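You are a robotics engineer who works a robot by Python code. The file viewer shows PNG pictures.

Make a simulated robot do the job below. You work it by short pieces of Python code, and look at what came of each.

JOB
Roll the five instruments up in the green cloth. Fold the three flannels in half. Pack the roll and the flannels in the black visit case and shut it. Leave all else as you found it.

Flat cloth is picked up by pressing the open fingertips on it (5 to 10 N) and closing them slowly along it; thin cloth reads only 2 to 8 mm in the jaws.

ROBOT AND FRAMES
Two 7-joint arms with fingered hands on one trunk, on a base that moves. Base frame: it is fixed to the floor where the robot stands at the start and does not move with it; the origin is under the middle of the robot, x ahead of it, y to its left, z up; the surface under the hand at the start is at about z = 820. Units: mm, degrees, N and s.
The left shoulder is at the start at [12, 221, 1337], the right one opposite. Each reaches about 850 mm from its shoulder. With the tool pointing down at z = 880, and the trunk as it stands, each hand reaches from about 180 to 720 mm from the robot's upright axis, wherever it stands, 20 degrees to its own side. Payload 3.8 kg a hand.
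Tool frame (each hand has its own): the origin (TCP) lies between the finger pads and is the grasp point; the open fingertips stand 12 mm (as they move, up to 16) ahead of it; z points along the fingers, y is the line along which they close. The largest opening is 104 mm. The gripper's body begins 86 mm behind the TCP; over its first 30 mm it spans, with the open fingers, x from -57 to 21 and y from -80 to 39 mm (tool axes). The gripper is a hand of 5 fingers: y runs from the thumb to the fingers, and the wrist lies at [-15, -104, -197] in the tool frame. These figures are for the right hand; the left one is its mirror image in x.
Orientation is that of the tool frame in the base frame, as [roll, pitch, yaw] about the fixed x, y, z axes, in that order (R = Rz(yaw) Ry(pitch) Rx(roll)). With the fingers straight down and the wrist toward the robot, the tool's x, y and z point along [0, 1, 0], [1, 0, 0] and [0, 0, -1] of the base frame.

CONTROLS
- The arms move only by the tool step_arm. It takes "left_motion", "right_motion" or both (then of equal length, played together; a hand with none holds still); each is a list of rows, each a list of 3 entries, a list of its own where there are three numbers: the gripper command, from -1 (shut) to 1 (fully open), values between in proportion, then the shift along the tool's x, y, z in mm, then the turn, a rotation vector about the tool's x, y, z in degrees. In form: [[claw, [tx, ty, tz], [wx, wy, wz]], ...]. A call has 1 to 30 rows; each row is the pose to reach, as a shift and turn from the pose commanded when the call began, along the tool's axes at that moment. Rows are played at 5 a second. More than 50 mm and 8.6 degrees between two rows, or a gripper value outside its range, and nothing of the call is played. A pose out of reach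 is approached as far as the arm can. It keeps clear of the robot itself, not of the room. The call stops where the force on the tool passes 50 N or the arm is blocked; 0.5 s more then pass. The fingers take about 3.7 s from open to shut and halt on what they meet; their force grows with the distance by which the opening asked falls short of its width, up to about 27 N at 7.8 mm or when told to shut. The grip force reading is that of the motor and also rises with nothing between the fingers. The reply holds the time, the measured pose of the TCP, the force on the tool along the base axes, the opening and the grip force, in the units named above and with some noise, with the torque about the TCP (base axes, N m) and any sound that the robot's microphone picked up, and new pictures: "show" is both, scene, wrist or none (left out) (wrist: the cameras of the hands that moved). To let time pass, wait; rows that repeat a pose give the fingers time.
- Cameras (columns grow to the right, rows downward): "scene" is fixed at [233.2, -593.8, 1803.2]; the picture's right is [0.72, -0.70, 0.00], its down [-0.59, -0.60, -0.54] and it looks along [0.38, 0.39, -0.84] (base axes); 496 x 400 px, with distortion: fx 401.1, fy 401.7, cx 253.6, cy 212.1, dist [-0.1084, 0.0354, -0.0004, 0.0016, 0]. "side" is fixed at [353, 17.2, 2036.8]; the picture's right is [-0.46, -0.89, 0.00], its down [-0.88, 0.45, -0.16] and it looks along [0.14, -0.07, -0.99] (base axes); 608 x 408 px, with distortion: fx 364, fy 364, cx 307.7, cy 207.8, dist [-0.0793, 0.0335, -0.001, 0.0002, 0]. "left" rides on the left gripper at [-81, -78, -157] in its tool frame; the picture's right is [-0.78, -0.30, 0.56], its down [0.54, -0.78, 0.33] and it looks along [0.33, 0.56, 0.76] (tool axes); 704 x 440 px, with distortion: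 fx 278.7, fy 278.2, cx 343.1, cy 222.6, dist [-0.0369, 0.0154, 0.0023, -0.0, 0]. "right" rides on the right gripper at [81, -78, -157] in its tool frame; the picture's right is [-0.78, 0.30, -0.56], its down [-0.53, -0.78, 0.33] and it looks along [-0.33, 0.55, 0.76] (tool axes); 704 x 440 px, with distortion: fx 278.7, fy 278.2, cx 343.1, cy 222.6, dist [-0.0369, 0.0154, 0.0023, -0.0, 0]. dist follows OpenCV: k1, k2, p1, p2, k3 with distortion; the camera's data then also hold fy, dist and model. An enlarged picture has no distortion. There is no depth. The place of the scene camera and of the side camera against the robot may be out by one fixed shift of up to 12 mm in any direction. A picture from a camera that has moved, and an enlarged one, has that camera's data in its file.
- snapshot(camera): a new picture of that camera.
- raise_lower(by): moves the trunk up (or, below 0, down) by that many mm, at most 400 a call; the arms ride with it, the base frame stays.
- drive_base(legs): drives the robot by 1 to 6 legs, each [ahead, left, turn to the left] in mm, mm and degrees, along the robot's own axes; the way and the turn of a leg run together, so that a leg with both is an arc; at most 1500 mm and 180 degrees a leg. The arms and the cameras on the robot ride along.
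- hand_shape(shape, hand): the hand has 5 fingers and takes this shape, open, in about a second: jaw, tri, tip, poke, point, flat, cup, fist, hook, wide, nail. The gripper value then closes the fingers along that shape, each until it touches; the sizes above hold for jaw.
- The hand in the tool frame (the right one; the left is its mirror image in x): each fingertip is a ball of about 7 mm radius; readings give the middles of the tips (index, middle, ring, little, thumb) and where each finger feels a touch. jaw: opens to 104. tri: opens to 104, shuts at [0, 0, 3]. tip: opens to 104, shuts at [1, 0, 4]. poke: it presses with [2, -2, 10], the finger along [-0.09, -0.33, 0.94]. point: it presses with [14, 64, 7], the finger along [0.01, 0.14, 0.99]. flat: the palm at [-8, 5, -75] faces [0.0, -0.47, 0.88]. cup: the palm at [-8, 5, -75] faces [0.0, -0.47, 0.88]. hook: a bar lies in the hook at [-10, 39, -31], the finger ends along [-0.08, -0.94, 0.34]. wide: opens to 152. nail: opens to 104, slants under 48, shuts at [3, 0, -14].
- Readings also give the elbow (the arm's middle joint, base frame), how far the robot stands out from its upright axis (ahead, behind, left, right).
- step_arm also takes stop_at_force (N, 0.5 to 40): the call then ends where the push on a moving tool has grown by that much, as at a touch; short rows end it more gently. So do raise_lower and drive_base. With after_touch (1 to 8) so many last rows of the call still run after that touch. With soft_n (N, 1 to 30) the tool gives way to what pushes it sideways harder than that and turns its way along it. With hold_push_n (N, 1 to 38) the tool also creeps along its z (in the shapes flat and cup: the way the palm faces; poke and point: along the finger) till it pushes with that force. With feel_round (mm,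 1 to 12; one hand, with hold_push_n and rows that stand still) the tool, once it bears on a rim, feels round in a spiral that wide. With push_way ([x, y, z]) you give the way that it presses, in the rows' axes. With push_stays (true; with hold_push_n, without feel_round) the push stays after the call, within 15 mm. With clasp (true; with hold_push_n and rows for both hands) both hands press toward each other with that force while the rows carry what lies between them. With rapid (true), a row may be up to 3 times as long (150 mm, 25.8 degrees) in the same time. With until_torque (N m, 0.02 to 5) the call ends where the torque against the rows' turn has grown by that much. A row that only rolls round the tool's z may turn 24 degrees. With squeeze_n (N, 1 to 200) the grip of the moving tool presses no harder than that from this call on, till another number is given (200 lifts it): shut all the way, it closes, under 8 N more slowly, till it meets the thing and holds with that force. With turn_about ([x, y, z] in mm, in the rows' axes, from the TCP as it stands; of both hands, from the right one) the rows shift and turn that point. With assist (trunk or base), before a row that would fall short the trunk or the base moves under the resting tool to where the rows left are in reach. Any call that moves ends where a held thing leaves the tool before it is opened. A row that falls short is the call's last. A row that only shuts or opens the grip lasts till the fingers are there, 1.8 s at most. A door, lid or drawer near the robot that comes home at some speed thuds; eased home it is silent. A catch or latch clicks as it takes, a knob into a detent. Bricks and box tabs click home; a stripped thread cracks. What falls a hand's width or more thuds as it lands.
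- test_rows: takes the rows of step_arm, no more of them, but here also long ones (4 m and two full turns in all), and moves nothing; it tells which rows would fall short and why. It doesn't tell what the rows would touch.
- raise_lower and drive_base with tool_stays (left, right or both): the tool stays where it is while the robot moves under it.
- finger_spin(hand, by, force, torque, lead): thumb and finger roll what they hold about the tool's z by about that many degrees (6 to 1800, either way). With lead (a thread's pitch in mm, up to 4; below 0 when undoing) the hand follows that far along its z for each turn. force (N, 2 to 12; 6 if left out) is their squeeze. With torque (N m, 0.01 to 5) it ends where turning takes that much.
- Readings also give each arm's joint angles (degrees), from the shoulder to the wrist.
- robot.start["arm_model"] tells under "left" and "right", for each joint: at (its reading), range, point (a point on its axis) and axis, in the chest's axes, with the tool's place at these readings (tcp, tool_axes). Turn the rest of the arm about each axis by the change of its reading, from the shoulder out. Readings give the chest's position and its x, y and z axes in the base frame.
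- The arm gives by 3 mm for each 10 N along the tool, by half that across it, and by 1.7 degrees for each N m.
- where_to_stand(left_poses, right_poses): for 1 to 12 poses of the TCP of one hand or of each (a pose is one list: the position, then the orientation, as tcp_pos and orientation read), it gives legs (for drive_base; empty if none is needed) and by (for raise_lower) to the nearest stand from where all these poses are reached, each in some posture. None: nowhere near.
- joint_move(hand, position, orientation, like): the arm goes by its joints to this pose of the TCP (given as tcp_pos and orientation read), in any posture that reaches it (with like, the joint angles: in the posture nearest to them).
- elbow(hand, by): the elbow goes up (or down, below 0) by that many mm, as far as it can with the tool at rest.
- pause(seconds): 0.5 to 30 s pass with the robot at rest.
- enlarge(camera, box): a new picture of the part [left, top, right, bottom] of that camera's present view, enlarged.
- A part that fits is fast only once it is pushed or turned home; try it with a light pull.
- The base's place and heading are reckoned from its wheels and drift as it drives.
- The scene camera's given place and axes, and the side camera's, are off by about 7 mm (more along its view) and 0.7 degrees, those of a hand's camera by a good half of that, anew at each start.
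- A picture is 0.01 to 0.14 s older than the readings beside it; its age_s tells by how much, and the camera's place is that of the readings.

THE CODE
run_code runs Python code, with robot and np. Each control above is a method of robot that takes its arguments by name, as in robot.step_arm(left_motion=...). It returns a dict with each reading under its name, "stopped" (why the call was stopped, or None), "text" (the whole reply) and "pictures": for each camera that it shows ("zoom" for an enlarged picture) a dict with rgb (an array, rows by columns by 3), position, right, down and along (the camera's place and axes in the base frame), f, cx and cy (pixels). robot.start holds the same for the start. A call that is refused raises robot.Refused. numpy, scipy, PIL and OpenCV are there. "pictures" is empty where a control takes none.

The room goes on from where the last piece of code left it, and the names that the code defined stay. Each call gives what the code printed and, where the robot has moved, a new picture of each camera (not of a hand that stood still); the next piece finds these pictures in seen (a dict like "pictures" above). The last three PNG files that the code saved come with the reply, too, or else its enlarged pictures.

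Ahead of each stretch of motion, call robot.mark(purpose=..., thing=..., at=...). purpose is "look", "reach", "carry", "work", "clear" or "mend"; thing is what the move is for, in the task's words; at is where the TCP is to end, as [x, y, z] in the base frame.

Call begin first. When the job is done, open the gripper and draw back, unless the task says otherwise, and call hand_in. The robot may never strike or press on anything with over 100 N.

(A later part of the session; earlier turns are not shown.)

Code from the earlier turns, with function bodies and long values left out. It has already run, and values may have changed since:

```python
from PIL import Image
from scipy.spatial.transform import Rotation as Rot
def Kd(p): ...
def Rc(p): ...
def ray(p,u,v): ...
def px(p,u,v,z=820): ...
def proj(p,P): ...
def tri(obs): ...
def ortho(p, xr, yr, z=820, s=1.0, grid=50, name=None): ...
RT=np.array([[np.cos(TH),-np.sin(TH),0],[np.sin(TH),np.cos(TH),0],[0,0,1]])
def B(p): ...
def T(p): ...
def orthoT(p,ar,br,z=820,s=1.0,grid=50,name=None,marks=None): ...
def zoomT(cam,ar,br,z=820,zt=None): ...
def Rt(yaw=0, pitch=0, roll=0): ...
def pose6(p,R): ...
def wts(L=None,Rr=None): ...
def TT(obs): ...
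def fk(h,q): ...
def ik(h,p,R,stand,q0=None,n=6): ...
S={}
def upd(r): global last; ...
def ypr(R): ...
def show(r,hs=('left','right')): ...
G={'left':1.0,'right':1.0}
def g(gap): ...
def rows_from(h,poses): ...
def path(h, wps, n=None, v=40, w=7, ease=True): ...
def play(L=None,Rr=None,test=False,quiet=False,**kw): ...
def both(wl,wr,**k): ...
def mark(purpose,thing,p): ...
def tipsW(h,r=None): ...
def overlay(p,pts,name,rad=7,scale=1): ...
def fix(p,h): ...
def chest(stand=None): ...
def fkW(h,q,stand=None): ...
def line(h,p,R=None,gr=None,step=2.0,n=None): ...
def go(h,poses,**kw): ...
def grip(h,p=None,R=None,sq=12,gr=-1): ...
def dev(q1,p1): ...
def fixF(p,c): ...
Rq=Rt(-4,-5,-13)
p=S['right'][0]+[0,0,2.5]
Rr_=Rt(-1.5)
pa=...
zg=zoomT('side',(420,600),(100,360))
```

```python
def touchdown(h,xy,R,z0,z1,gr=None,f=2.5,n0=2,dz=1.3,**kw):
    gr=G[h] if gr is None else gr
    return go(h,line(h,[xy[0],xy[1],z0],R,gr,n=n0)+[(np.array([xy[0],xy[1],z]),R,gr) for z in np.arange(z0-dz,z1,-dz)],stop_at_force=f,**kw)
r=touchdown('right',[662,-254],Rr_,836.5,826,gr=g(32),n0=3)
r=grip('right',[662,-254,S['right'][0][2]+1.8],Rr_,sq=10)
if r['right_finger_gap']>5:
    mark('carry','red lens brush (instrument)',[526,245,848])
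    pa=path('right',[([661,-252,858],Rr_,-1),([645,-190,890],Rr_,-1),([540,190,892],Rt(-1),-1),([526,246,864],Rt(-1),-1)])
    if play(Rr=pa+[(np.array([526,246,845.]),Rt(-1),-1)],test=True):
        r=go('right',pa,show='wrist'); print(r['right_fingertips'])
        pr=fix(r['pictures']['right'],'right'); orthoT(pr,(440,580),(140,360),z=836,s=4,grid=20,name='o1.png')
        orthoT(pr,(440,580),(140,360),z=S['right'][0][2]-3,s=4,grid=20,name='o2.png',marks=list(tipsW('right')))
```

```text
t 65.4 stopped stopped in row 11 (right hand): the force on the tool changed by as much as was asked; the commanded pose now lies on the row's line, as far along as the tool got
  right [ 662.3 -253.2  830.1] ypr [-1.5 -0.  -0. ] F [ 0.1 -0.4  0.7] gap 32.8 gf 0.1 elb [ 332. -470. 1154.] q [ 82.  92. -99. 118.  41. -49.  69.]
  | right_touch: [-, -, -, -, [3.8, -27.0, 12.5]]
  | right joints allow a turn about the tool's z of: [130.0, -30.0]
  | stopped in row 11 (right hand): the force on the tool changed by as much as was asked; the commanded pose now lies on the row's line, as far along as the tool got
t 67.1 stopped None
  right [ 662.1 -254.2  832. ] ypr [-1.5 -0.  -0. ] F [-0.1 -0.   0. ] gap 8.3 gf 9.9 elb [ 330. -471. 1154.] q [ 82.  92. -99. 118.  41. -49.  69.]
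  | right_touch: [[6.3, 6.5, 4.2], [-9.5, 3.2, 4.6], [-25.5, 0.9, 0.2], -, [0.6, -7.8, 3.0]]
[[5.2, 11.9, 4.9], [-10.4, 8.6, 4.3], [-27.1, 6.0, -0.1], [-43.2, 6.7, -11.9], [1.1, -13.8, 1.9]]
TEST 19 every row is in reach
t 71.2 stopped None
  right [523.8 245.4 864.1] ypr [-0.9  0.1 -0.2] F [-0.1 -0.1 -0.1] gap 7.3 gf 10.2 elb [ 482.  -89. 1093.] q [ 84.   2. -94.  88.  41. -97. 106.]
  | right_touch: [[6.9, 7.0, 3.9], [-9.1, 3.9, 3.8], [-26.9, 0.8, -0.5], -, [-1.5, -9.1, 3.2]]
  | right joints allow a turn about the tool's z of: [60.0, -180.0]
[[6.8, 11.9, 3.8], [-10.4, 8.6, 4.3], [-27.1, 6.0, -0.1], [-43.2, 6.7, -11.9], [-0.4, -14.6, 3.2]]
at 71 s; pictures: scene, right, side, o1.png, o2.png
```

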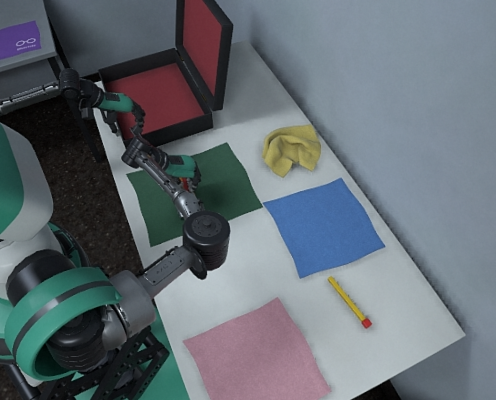

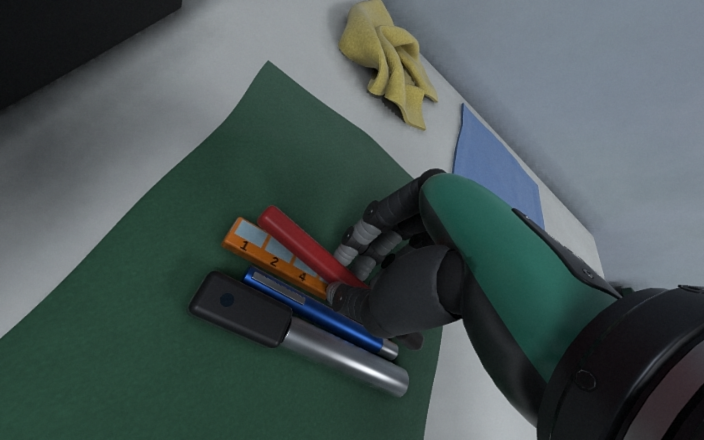

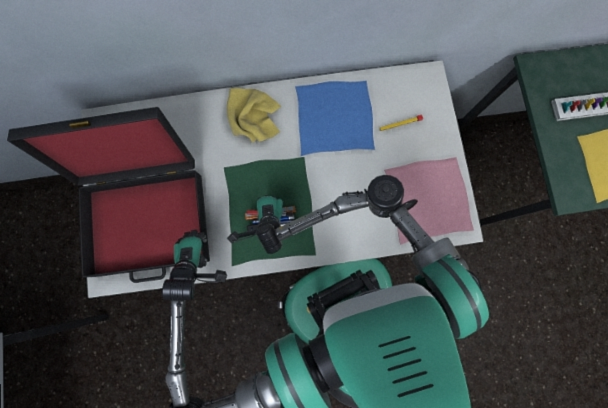

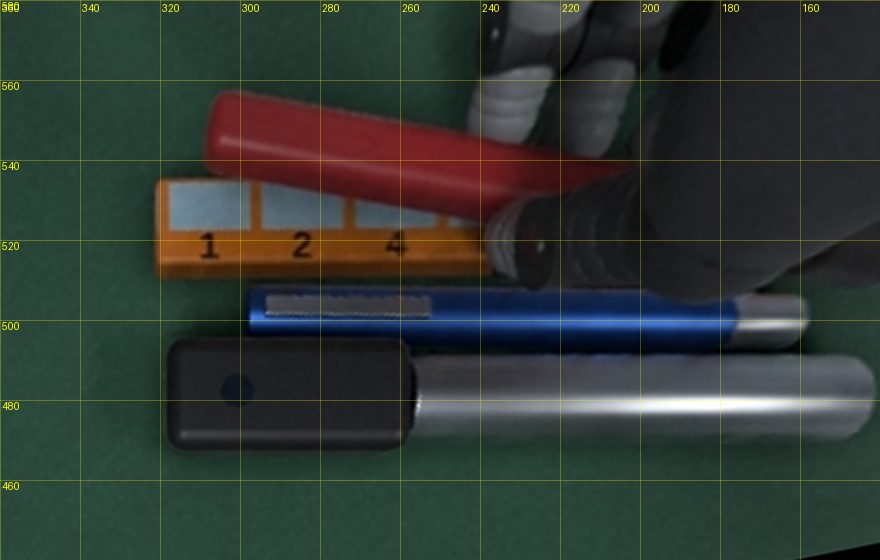

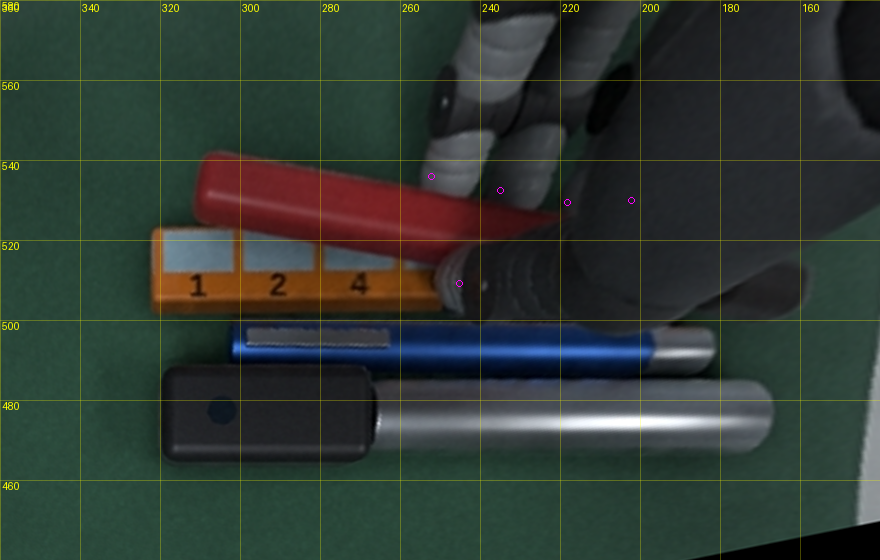

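```python
Rq=Rt(8.7)
r=touchdown('right',[526.5,247],Rq,854,844,f=1.5,n0=3,show='wrist')
pr=fix(r['pictures']['right'],'right'); orthoT(pr,(440,580),(140,360),z=843,s=4,grid=20,name='o2.png',marks=list(tipsW('right')))
```

```text
t 73.9 stopped stopped in row 10 (right hand): the force on the tool changed by as much as was asked; the commanded pose now lies on the row's line, as far along as the tool got
  right [526.7 247.2 845.8] ypr [ 8.8 -0.   0.2] F [-0.1  0.2  1.3] gap 7.3 gf 9.9 elb [ 487. -105. 1087.] q [ 83.   5. -95.  91.  39. -89. 100.]
  | right_touch: [[6.9, 7.2, 4.2], [-10.1, 4.4, 4.3], [-27.0, 0.0, 0.1], -, [-1.6, -9.2, 3.2]]
  | right joints allow a turn about the tool's z of: [70.0, -160.0]
  | stopped in row 10 (right hand): the force on the tool changed by as much as was asked; the commanded pose now lies on the row's line, as far along as the tool got
at 74 s; pictures: scene, right, side, o2.png
```

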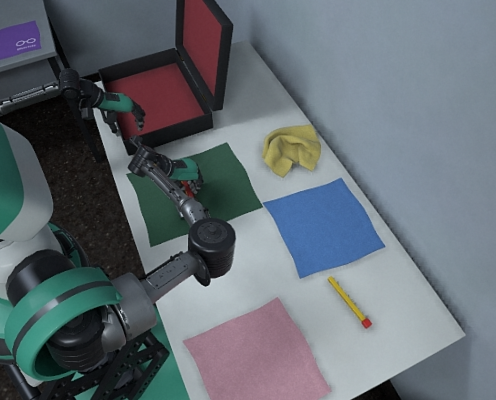

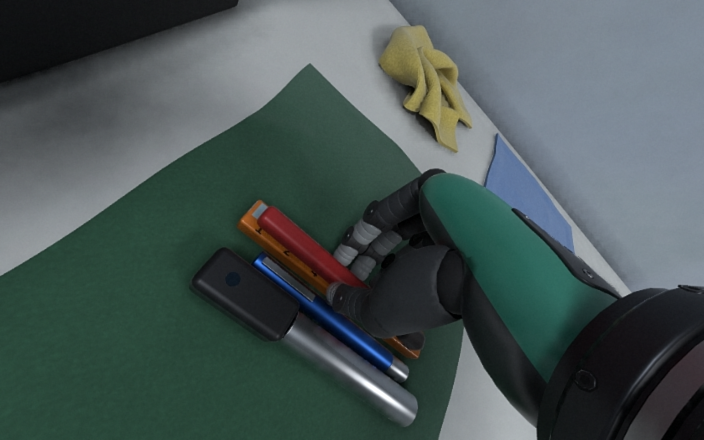

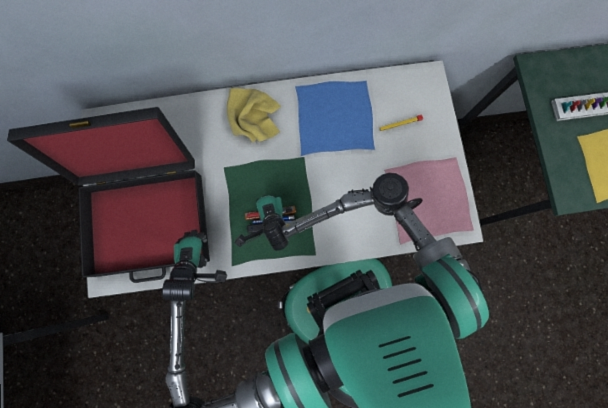

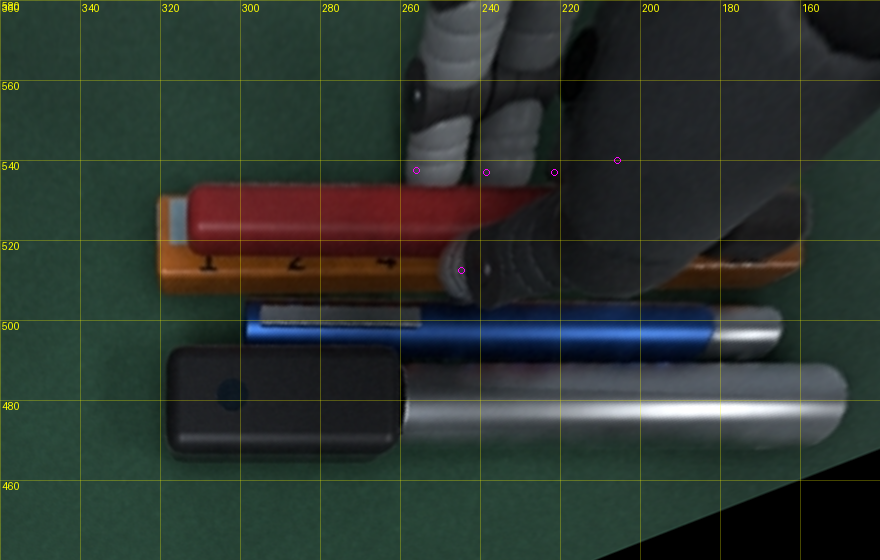

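```python
mark('clear','red lens brush (instrument)',[527,247,875])
p=S['right'][0]+[0,0,1.2]
go('right',[(p,Rq,g(21)),(p,Rq,g(21))],quiet=True)
Ry=Rt(9)
mark('reach','yellow fixation stick (instrument)',[775,-263,833])
pa=path('right',[([527,246,875],Rq,g(22)),([570,150,900],Rq,g(28)),([755,-225,885],Ry,g(36)),([775,-263,847],Ry,g(36))])
if play(Rr=pa+[(np.array([775,-263,830.]),Ry,g(36))],test=True):
    r=go('right',pa,show='wrist')
    pr=fix(r['pictures']['right'],'right'); orthoT(pr,(700,850),(-360,-150),z=832,s=4,grid=20,name='o1.png',marks=list(tipsW('right')))
zg=zoomT('side',(420,600),(100,360)); orthoT(fixF(zg,'side'),(420,600),(100,360),z=838,s=3,grid=20,name='o2.png')
```

```text
TEST 20 every row is in reach
t 79.1 stopped None
  right [ 773.9 -263.5  849.1] ypr [ 8.8 -0.1  0.1] F [-0.3 -0.1  0.4] gap 35.1 gf 0.1 elb [ 391. -436. 1141.] q [ 83.  78. -93.  91.  66. -41.  35.]
  | right joints allow a turn about the tool's z of: [140.0, -90.0]
at 79 s; pictures: scene, right, side, o1.png, o2.png
```

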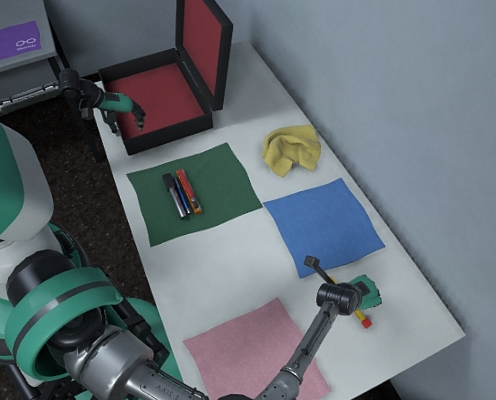

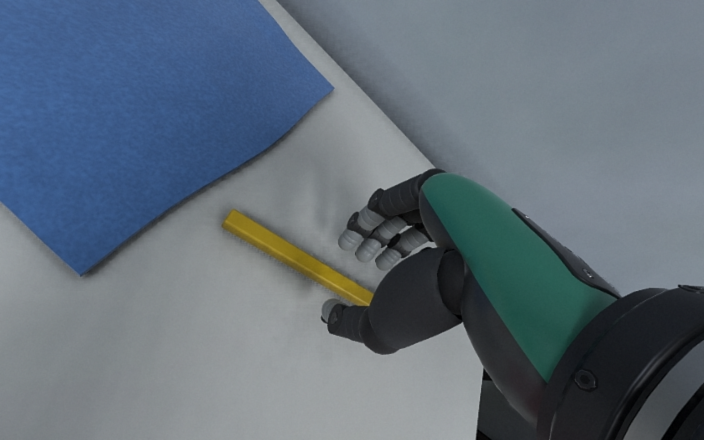

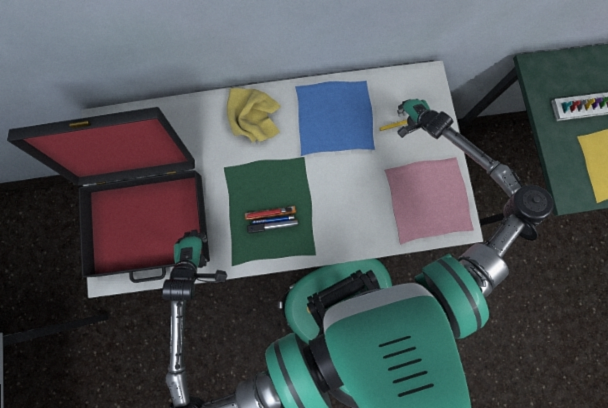

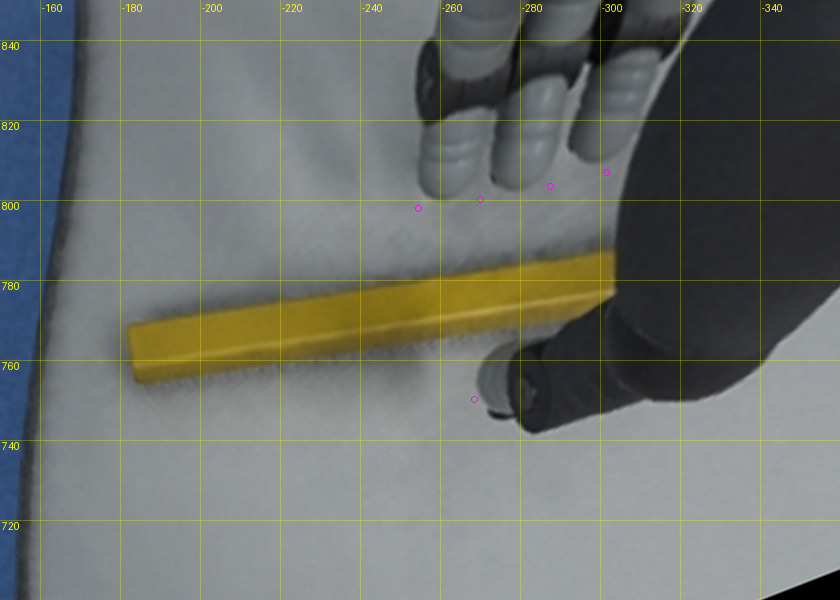

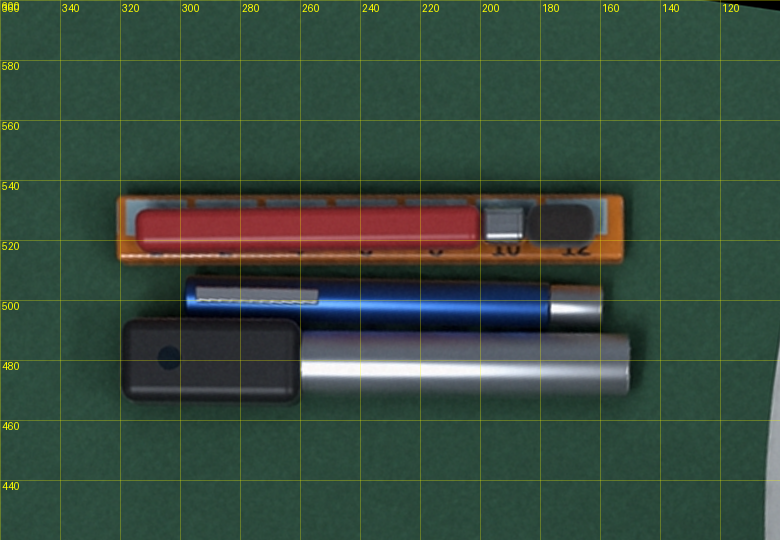

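```python
Ry=Rt(8.7)
r=touchdown('right',[776.5,-263],Ry,836.5,826,gr=g(30),n0=3)
r=grip('right',[776.5,-263,S['right'][0][2]+2.2],Ry,sq=10)
if r['right_finger_gap']>3:
    mark('carry','yellow fixation stick (instrument)',[506,236,858])
    pa=path('right',[([774,-261,858],Ry,-1),([740,-195,892],Ry,-1),([530,185,898],Rt(5),-1),([506,236,872],Rt(5),-1)])
    if play(Rr=pa+[(np.array([506,236,850.]),Rt(5),-1)],test=True):
        r=go('right',pa,show='wrist'); print(r['right_fingertips'])
        pr=fix(r['pictures']['right'],'right'); orthoT(pr,(440,580),(120,360),z=843,s=4,grid=20,name='o1.png')
        orthoT(pr,(440,580),(120,360),z=S['right'][0][2]-3,s=4,grid=20,name='o2.png',marks=list(tipsW('right')))
```

```text
t 81.9 stopped stopped in row 11 (right hand): the force on the tool changed by as much as was asked; the commanded pose now lies on the row's line, as far along as the tool got
  right [ 776.3 -263.5  829.8] ypr [ 8.7 -0.1  0. ] F [ 0.2 -0.2  0.8] gap 28.4 gf 0.1 elb [ 396. -432. 1135.] q [ 81.  77. -93.  89.  65. -39.  36.]
  | right_touch: [-, -, -, -, [3.1, -27.1, 12.5]]
  | right joints allow a turn about the tool's z of: [130.0, -80.0]
  | stopped in row 11 (right hand): the force on the tool changed by as much as was asked; the commanded pose now lies on the row's line, as far along as the tool got
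t 83.1 stopped None
  right [ 776.9 -262.7  831.7] ypr [ 8.8  0.3 -0.3] F [ 0.1 -0.1  0.1] gap 6.2 gf 10.3 elb [ 396. -432. 1136.] q [ 81.  77. -93.  89.  64. -39.  37.]
  | right_touch: [[7.3, 4.2, 6.1], [-10.5, 2.0, 4.3], [-26.7, 0.1, 2.3], -, [-0.5, -8.8, 3.3]]
[[5.8, 8.9, 4.7], [-10.8, 7.8, 4.2], [-28.4, 6.6, 0.9], [-43.3, 5.8, -12.3], [1.5, -14.5, 3.5]]
TEST 20 every row is in reach
t 87.4 stopped None
  right [506.  236.3 873.2] ypr [ 5.3 -0.  -0.1] F [ 0.3  0.  -0.4] gap 4.8 gf 9.6 elb [ 489. -106. 1093.] q [ 83.   5. -93.  96.  40. -97. 103.]
  | right_touch: [[7.2, 4.7, 3.7], [-10.6, 2.3, 3.9], [-27.6, -0.1, 1.9], -, [-0.5, -8.2, 3.0]]
  | right joints allow a turn about the tool's z of: [80.0, -190.0]
[[7.5, 8.6, 5.2], [-10.8, 7.8, 4.2], [-27.7, 5.4, 0.0], [-42.8, 5.1, -12.1], [1.5, -14.5, 3.5]]
at 87 s; pictures: scene, right, side, o1.png, o2.png
```

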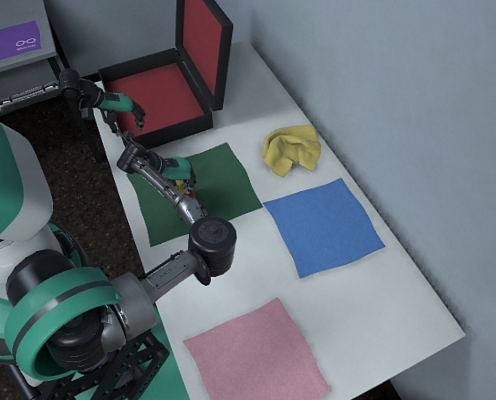

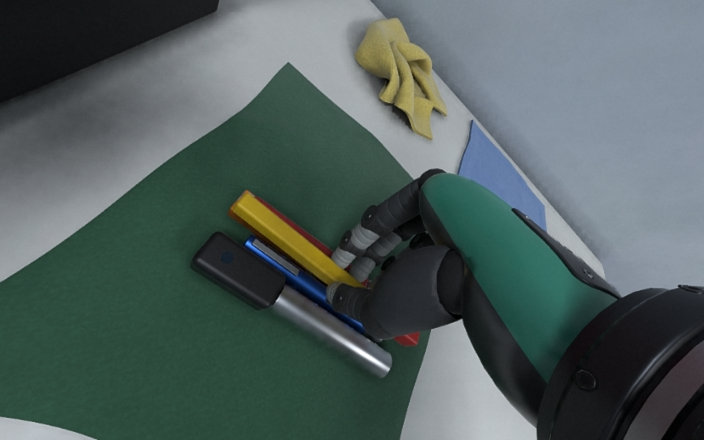

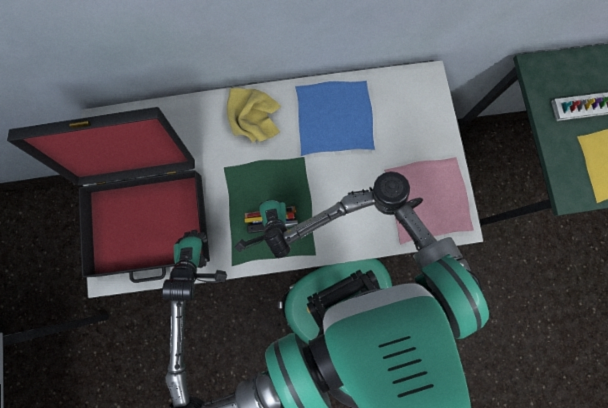

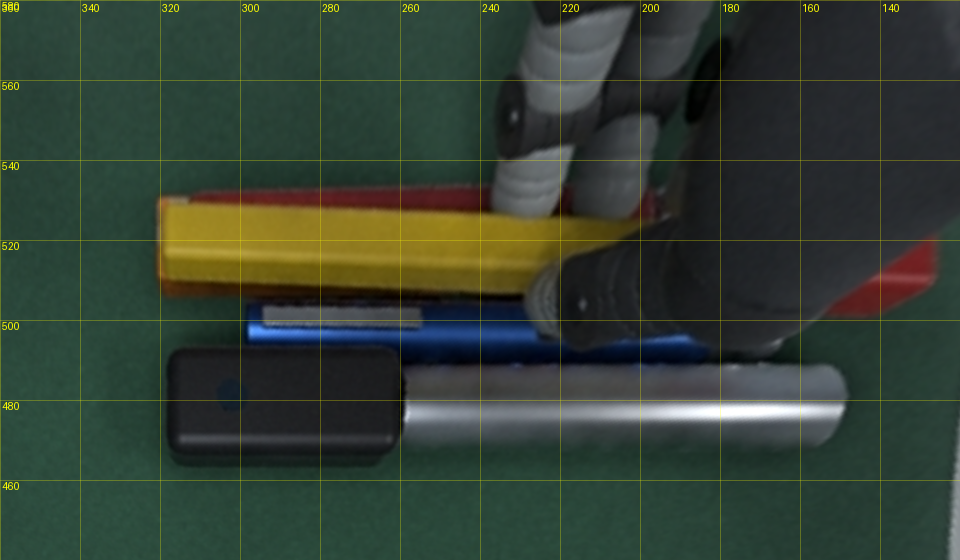

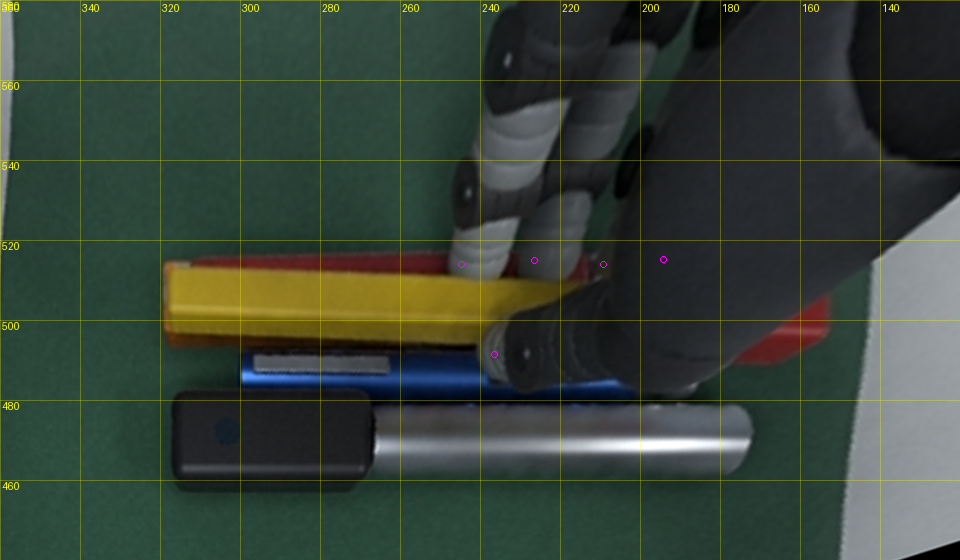

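```python
Rq=Rt(7)
r=touchdown('right',[504.5,236],Rq,860,845,f=1.2,n0=3,show='wrist')
mark('clear','yellow fixation stick (instrument)',[504,236,880])
p=S['right'][0]+[-1,0,3]
r=go('right',[(p,Rq,g(17)),(p,Rq,g(17))],show='wrist')
```

```text
t 89.7 stopped stopped in row 9 (right hand): the force on the tool changed by as much as was asked; the commanded pose now lies on the row's line, as far along as the tool got
  right [504.9 235.8 855.1] ypr [ 6.5 -0.3  0. ] F [-0.5 -0.2  1.4] gap 4.9 gf 10.0 elb [ 486. -108. 1084.] q [ 82.   6. -94.  96.  38. -95. 103.]
  | right_touch: [[7.0, 5.0, 3.9], [-11.9, 6.9, 6.1], [-27.4, 0.9, 2.7], -, [-1.6, -8.2, 2.9]]
  | right joints allow a turn about the tool's z of: [80.0, -190.0]
  | stopped in row 9 (right hand): the force on the tool changed by as much as was asked; the commanded pose now lies on the row's line, as far along as the tool got
t 90.6 stopped None
  right [503.9 235.8 857.5] ypr [7.2 0.  0.3] F [-0.  -0.2 -0.1] gap 11.8 gf 0.0 elb [ 488. -110. 1085.] q [ 82.   6. -94.  96.  38. -94. 103.]
  | right joints allow a turn about the tool's z of: [80.0, -190.0]
at 91 s; pictures: scene, right, side
```

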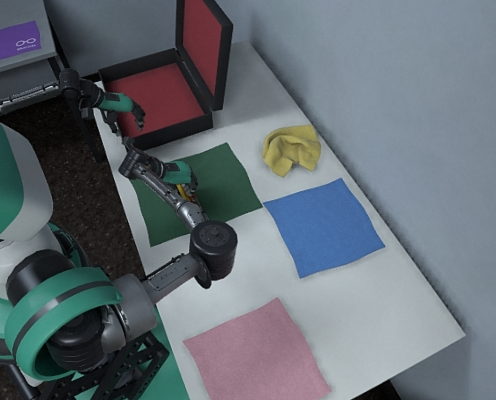

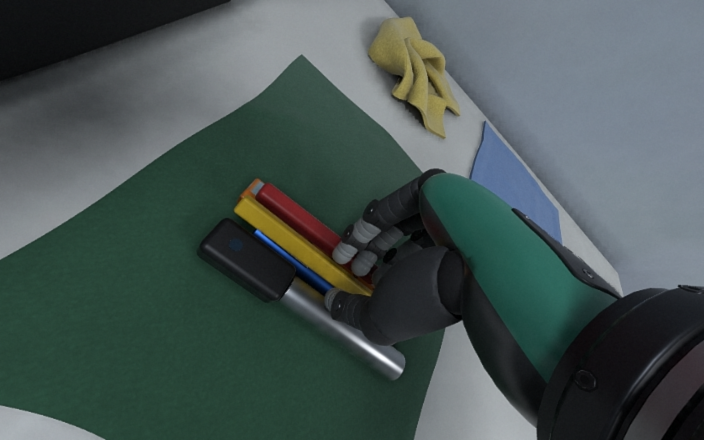

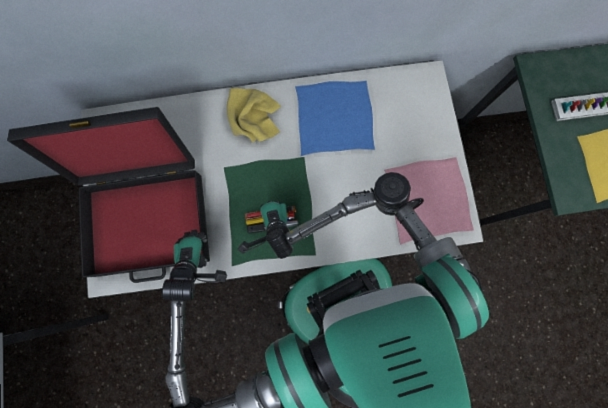

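```python
mark('reach','green cloth, near edge',[410,20,915])
r=go('right',path('right',[([503,234,885],Rq,g(20)),([490,170,915],Rt(12),g(35)),([470,40,925],Rt(22),g(55))]),show='wrist')
zy=robot.enlarge(camera='side',box=[218,80,290,148])['pictures']['zoom']
zg=zoomT('side',(330,740),(60,420)); orthoT(fixF(zg,'side'),(330,740),(60,420),z=821,s=2.5,grid=50,name='o2.png')
Image.fromarray(zy['rgb']).resize((1216,int(1216*zy['rgb'].shape[0]/zy['rgb'].shape[1])),Image.LANCZOS).save('o1.png')
```

```text
t 93.1 stopped None
  right [470.3  42.1 925.6] ypr [21.8 -0.  -0.5] F [-0.2 -0.1  0.3] gap 52.2 gf 0.1 elb [ 484. -321. 1123.] q [ 86.  49. -90. 144.  42. -92.  91.]
  | right joints allow a turn about the tool's z of: [80.0, 0.0]
at 93 s; pictures: scene, right, side, o2.png, o1.png
```

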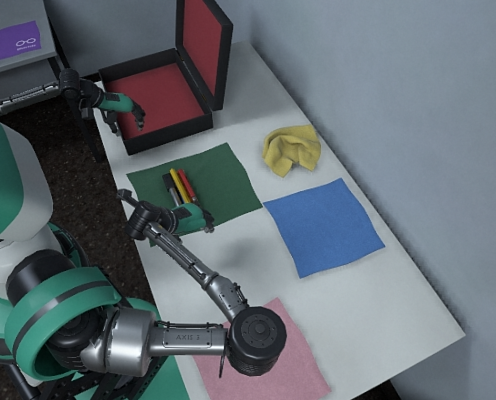

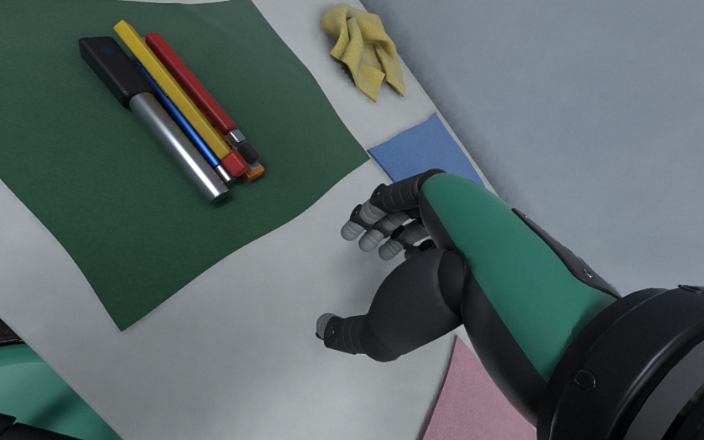

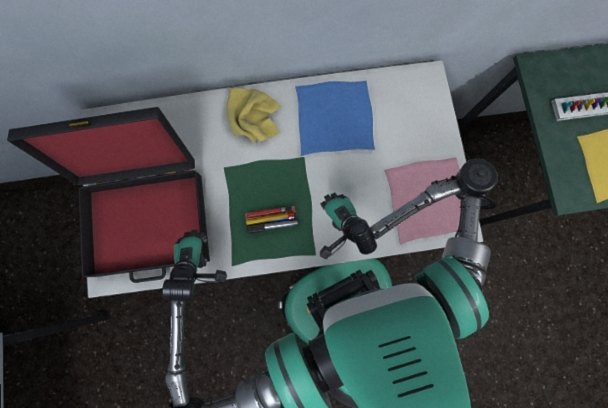

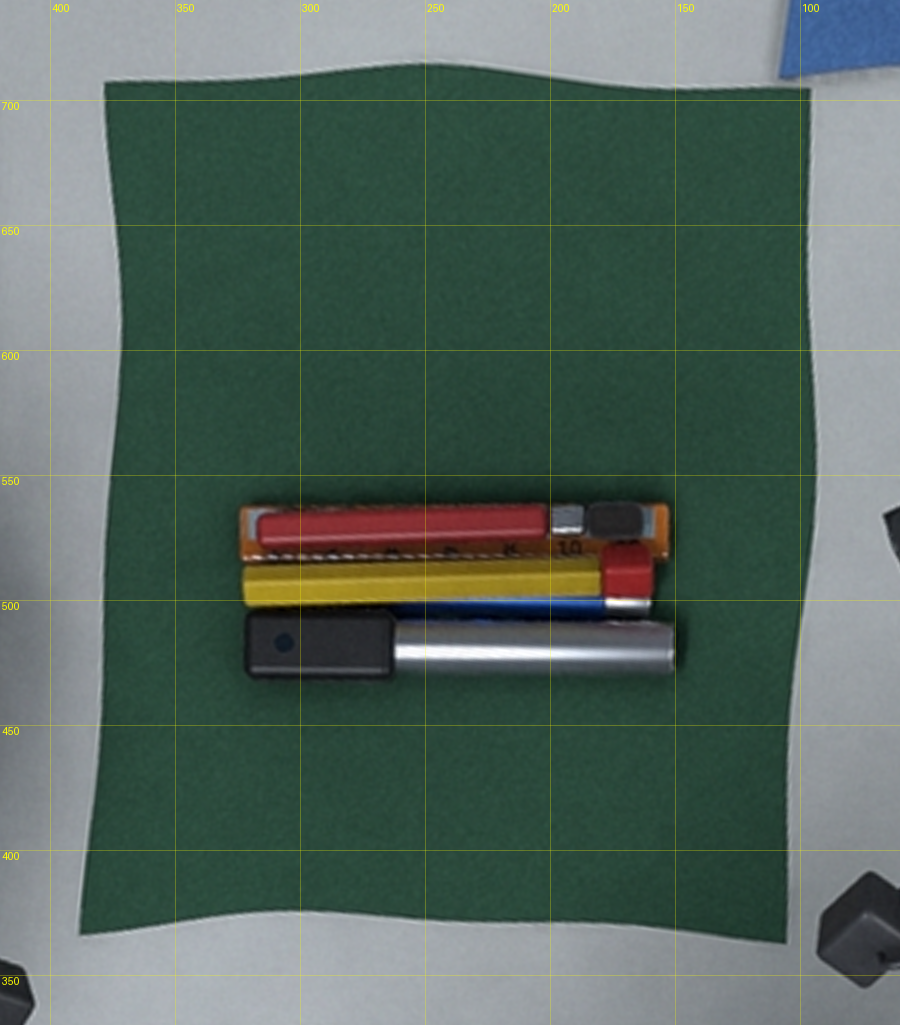

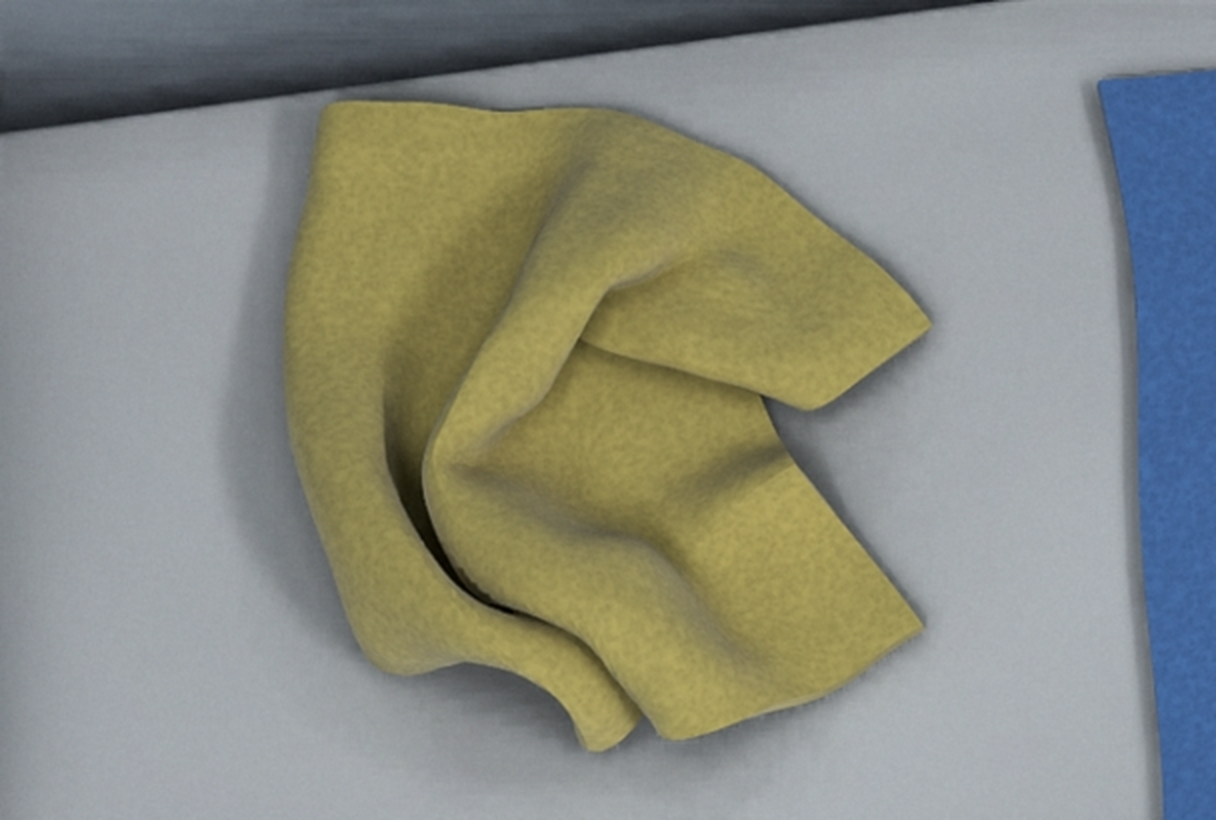

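```python
def chest(stand=None):
    if stand is None: return T(last['chest position']),RT.T@np.array(last['chest axes']).T
    a,b,hd,z=stand; u=(1336.7-z)/167.4
    Rz=Rot.from_euler('z',hd,degrees=True).as_matrix()
    return np.array([a,b,z])+Rz@np.array([-30.3+33.5*u,0,0]), Rz@Rot.from_euler('y',0.45+6.6*u,degrees=True).as_matrix()
for st in [(30,240,0,1169),(60,240,0,1169),(60,240,0,1240),(100,240,0,1240)]:
    print(st)
    for nm,h,p,R in [('flapR','right',[400,145,834],Rt(10)),('flapR2','right',[505,145,860],Rt(10,-40)),('tail','right',[680,145,834],Rt(10)),('tail-20','right',[680,145,834],Rt(10,-10)),('tail2','right',[470,145,865],Rt(10,40)),
                     ('roll0','right',[500,240,845],Rt(0,-20)),('roll1','right',[430,240,860],Rt(0,50))]:
        print('  ',nm,ik(h,p,R,st,q0=[50,45,-60,120,30,-80,70],n=1))
```

```text
(30, 240, 0, 1169)
   flapR (np.float64(0.0), array([ 31.,  49., -55., 138.,  16., -83.,  59.]), array([ 172., -187.,  980.]))
   flapR2 (np.float64(0.0), array([  68.,   27.,  -64.,   83.,   65., -100.,   39.]), array([ 318.,  -89., 1046.]))
   tail (np.float64(0.0), array([ 65.,  25., -63.,  74.,  39., -61.,  35.]), array([ 314.,  -82., 1031.]))
   tail-20 (np.float64(0.0), array([ 70.,  19., -61.,  61.,  46., -68.,  27.]), array([ 332.,  -50., 1046.]))
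   tail2 (np.float64(0.0), array([ 26.,  56., -67., 133., -39., -61.,  87.]), array([ 146., -208.,  993.]))
   roll0 (np.float64(0.0), array([ 68.,  23., -73.,  97.,  49., -91.,  67.]), array([ 323.,  -68., 1038.]))
   roll1 (np.float64(0.0), array([ 30.,  30., -86., 121., -61., -87.,  88.]), array([ 181., -103.,  920.]))
(60, 240, 0, 1169)
   flapR (np.float64(8.0), array([ 14.,  41., -44., 141.,   8., -88.,  49.]), array([ 154., -158.,  936.]))
   flapR2 (np.float64(0.0), array([  67.,   31.,  -65.,   92.,   67., -100.,   44.]), array([ 338., -108., 1044.]))
   tail (np.float64(0.0), array([ 61.,  29., -60.,  83.,  36., -65.,  38.]), array([ 328.,  -99., 1018.]))
   tail-20 (np.float64(0.0), array([ 63.,  22., -56.,  73.,  41., -73.,  30.]), array([ 345.,  -68., 1023.]))
   tail2 (np.float64(0.0), array([ 24.,  58., -70., 137., -43., -64.,  88.]), array([ 165., -214.,  998.]))
   roll0 (np.float64(0.0), array([ 66.,  25., -73., 103.,  47., -93.,  71.]), array([ 345.,  -78., 1030.]))
   roll1 (np.float64(0.0), array([ 16.,  29., -78., 123., -71., -81.,  83.]), array([152., -99., 900.]))
(60, 240, 0, 1240)
   flapR (np.float64(0.0), array([ 21.,  50., -61., 132.,   5., -74.,  62.]), array([ 162., -187., 1041.]))
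   flapR2 (np.float64(0.0), array([ 58.,  27., -65.,  83.,  59., -94.,  38.]), array([ 315.,  -88., 1084.]))
   tail (np.float64(0.0), array([ 54.,  23., -60.,  71.,  31., -55.,  35.]), array([ 309.,  -72., 1067.]))
   tail-20 (np.float64(0.0), array([ 60.,  18., -63.,  59.,  43., -61.,  28.]), array([ 333.,  -47., 1089.]))
   tail2 (np.float64(0.0), array([  9.,  50., -61., 123., -54., -54.,  93.]), array([ 122., -188., 1032.]))
   roll0 (np.float64(0.0), array([ 51.,  21., -68.,  94.,  35., -88.,  63.]), array([ 303.,  -59., 1052.]))
   roll1 (np.float64(0.0), array([  9.,  27., -74., 109., -76., -75.,  95.]), array([121., -86., 965.]))
(100, 240, 0, 1240)
   flapR (np.float64(0.0), array([ 15.,  52., -61., 137.,  -1., -75.,  65.]), array([ 179., -194., 1042.]))
   flapR2 (np.float64(0.0), array([ 55.,  32., -66.,  93.,  60., -95.,  44.]), array([ 339., -112., 1080.]))
   tail (np.float64(0.0), array([ 48.,  28., -59.,  83.,  28., -59.,  40.]), array([ 327.,  -97., 1054.]))
   tail-20 (np.float64(0.0), array([ 53.,  23., -58.,  74.,  37., -67.,  33.]), array([ 348.,  -73., 1065.]))
   tail2 (np.float64(0.0), array([ 10.,  54., -69., 127., -59., -60.,  97.]), array([ 160., -201., 1046.]))
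   roll0 (np.float64(0.0), array([ 46.,  23., -66., 103.,  31., -92.,  66.]), array([ 323.,  -68., 1035.]))
   roll1 (np.float64(0.0), array([  3.,  27., -75., 112., -83., -76.,  94.]), array([129., -88., 964.]))
at 93 s; pictures: none, as the robot has not moved
```

```python
def standT():
    x,y,hd=last['robot x, y, heading']; o=T([x,y,0]); return np.array([o[0],o[1],hd+19])
def drive_to(a,b,hd,**kw):
    s=standT(); dth=hd-s[2]; d=np.array([a-s[0],b-s[1]]); ang=np.radians(s[2]+dth/2)
    v=np.array([np.cos(ang)*d[0]+np.sin(ang)*d[1],-np.sin(ang)*d[0]+np.cos(ang)*d[1]])/np.sinc(np.radians(dth)/2/np.pi)
    r=upd(robot.drive_base(legs=[[float(v[0]),float(v[1]),float(dth)]],**kw)); show(r); print('stand',standT().round(1),'chest',T(r['chest position']).round(0)); return r
mark('reach','green cloth, near edge',[410,160,980])
r=upd(robot.raise_lower(by=55)); show(r)
r=drive_to(55,240,0)
pr=fix(robot.snapshot(camera='right')['pictures']['right'],'right'); pl=fix(robot.snapshot(camera='left')['pictures']['left'],'left')
orthoT(pr,(330,740),(60,420),z=821,s=2,grid=50,name='o1.png'); orthoT(pl,(330,740),(60,500),z=821,s=2,grid=50,name='o2.png')
```

```text
t 94.3 stopped None
  left [425.7 448.5 999.6] ypr [ 0.  -0.3  0.1] F [-0.1  0.4  0.2] gap 48.2 gf 0.1 elb [   2.  485. 1126.] q [  5.  70.   4. 120.  69. -68.  10.]
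  right [469.3  40.4 980.1] ypr [21.9 -0.  -0.2] F [-0.3 -0.5  0.7] gap 52.4 gf 0.1 elb [ 413. -311. 1044.] q [  42.   40.  -54.  142.   25. -105.   66.]
t 96.8 stopped None
  left [ 502.9  567.9 1000.4] ypr [-18.5  -0.2   0.1] F [-0.3  0.4  0.1] gap 48.2 gf 0.0 elb [ 112.  737. 1126.] q [  5.  70.   4. 120.  69. -68.  10.]
  right [413.9 166.9 980.9] ypr [ 3.2  0.1 -0.3] F [-0.5  0.   0.5] gap 52.4 gf 0.1 elb [ 250. -149. 1044.] q [  42.   40.  -54.  142.   25. -105.   66.]
stand [5.49e+01 2.38e+02 2.00e-01] chest [  45.  240. 1224.]
at 97 s; pictures: scene, right, left, side, o1.png, o2.png
```

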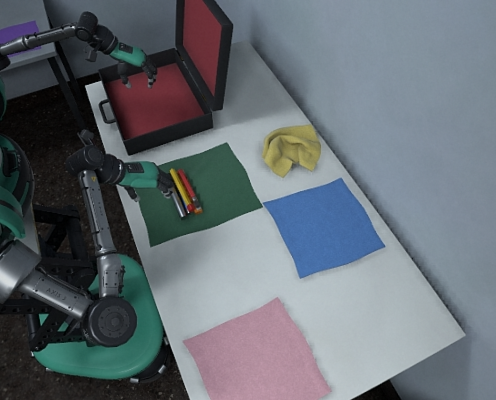

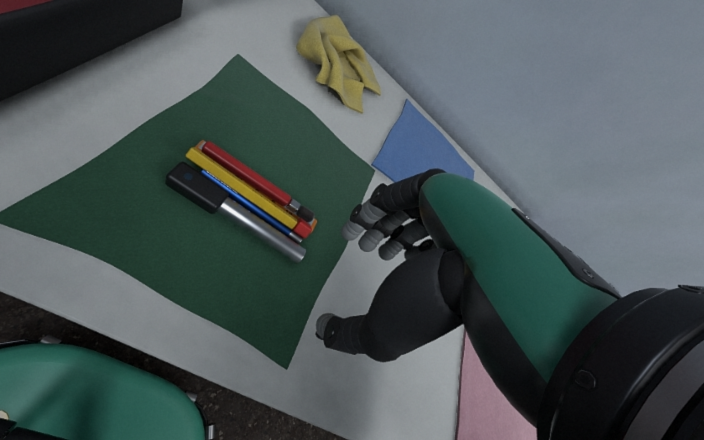

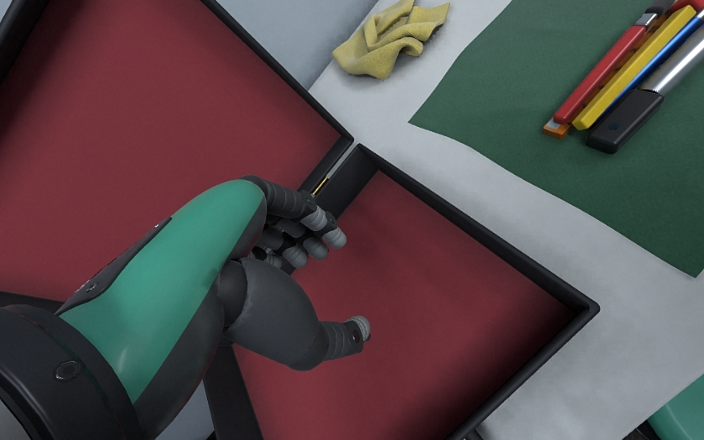

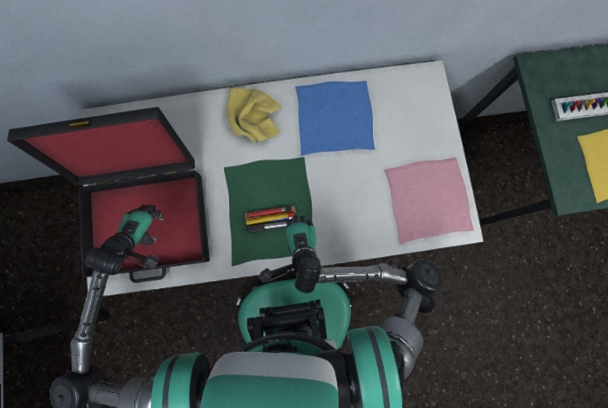

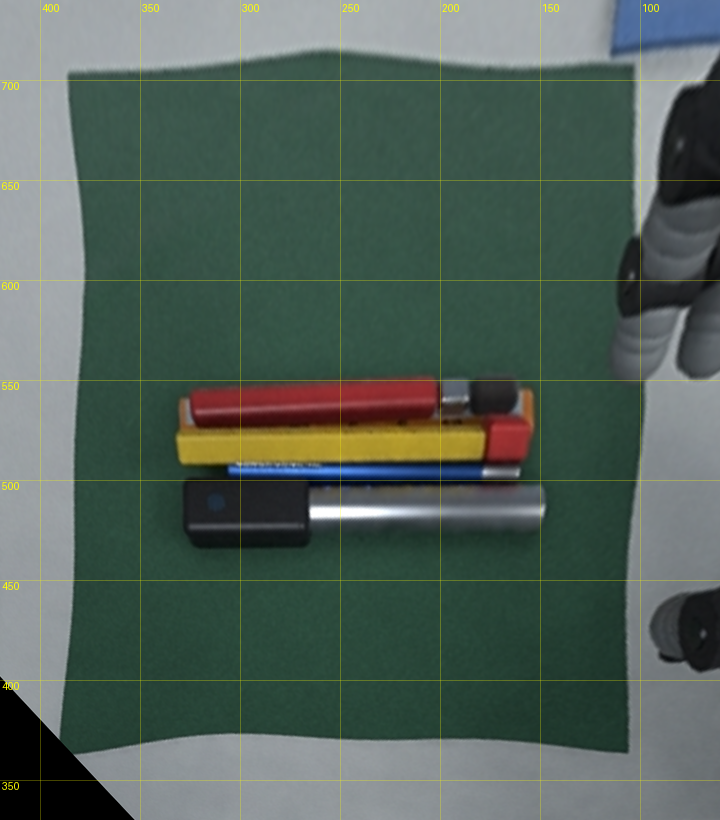

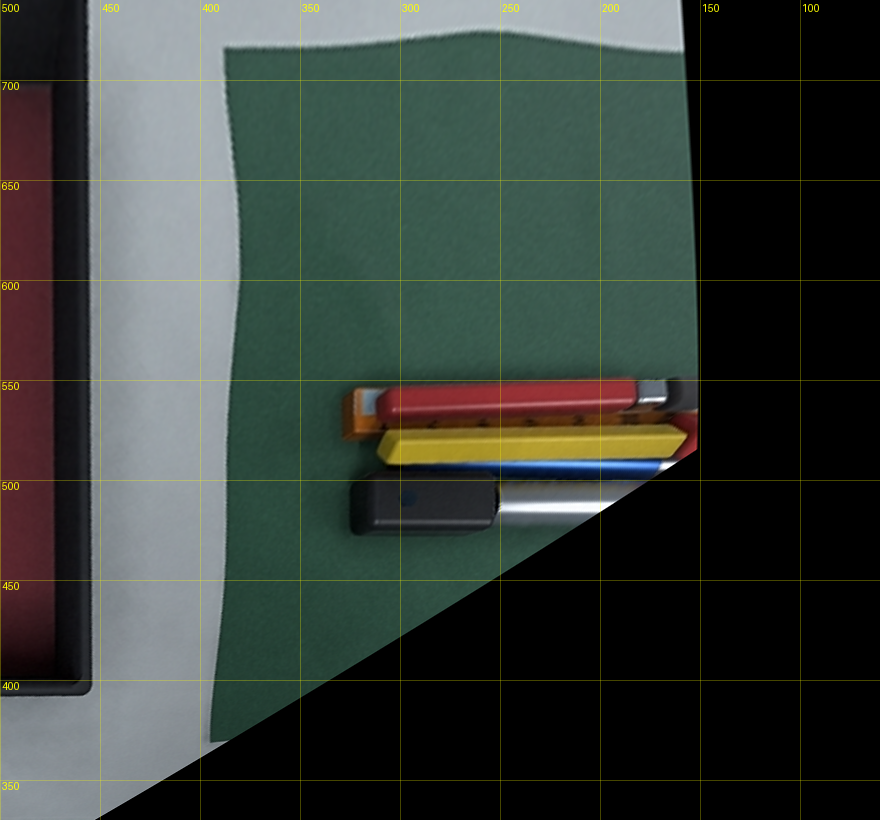

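```python
RL,RR=Rt(-10,-1),Rt(10,-1)
mark('reach','green cloth, near edge',[410,152,834])
L,Rr=both([([440,400,950],Rt(-12),g(44)),([411,340,880],RL,g(42)),([411,340,843],RL,g(42))],[([411,152,930],Rt(8),g(44)),([410,152,875],RR,g(42)),([410,152,843],RR,g(42))])
if play(L,Rr,test=True):
    r=play(L,Rr,show='wrist')
    pr=fix(r['pictures']['right'],'right'); pl=fix(r['pictures']['left'],'left')
    orthoT(pr,(330,560),(80,420),z=821,s=3,grid=20,name='o1.png',marks=list(tipsW('right'))); orthoT(pl,(330,560),(80,420),z=821,s=3,grid=20,name='o2.png',marks=list(tipsW('left')))
```

```text
TEST 11 every row is in reach
t 99.5 stopped None
  left [410.6 338.8 843.1] ypr [-10.   -1.1   0. ] F [-0.1  0.1 -0.1] gap 42.3 gf 0.0 elb [135. 645. 999.] q [ 12.  43. -46. 133.   9. -78.  50.]
  right [409.9 151.1 843. ] ypr [ 9.9 -1.2  0.1] F [-0.3  0.1  0.6] gap 42.7 gf 0.1 elb [ 189. -186. 1036.] q [ 29.  49. -63. 132.  12. -78.  63.]
  | left joints allow a turn about the tool's z of: [240.0, -70.0]
  | right joints allow a turn about the tool's z of: [50.0, -240.0]
at 99 s; pictures: scene, right, left, side, o1.png, o2.png
```

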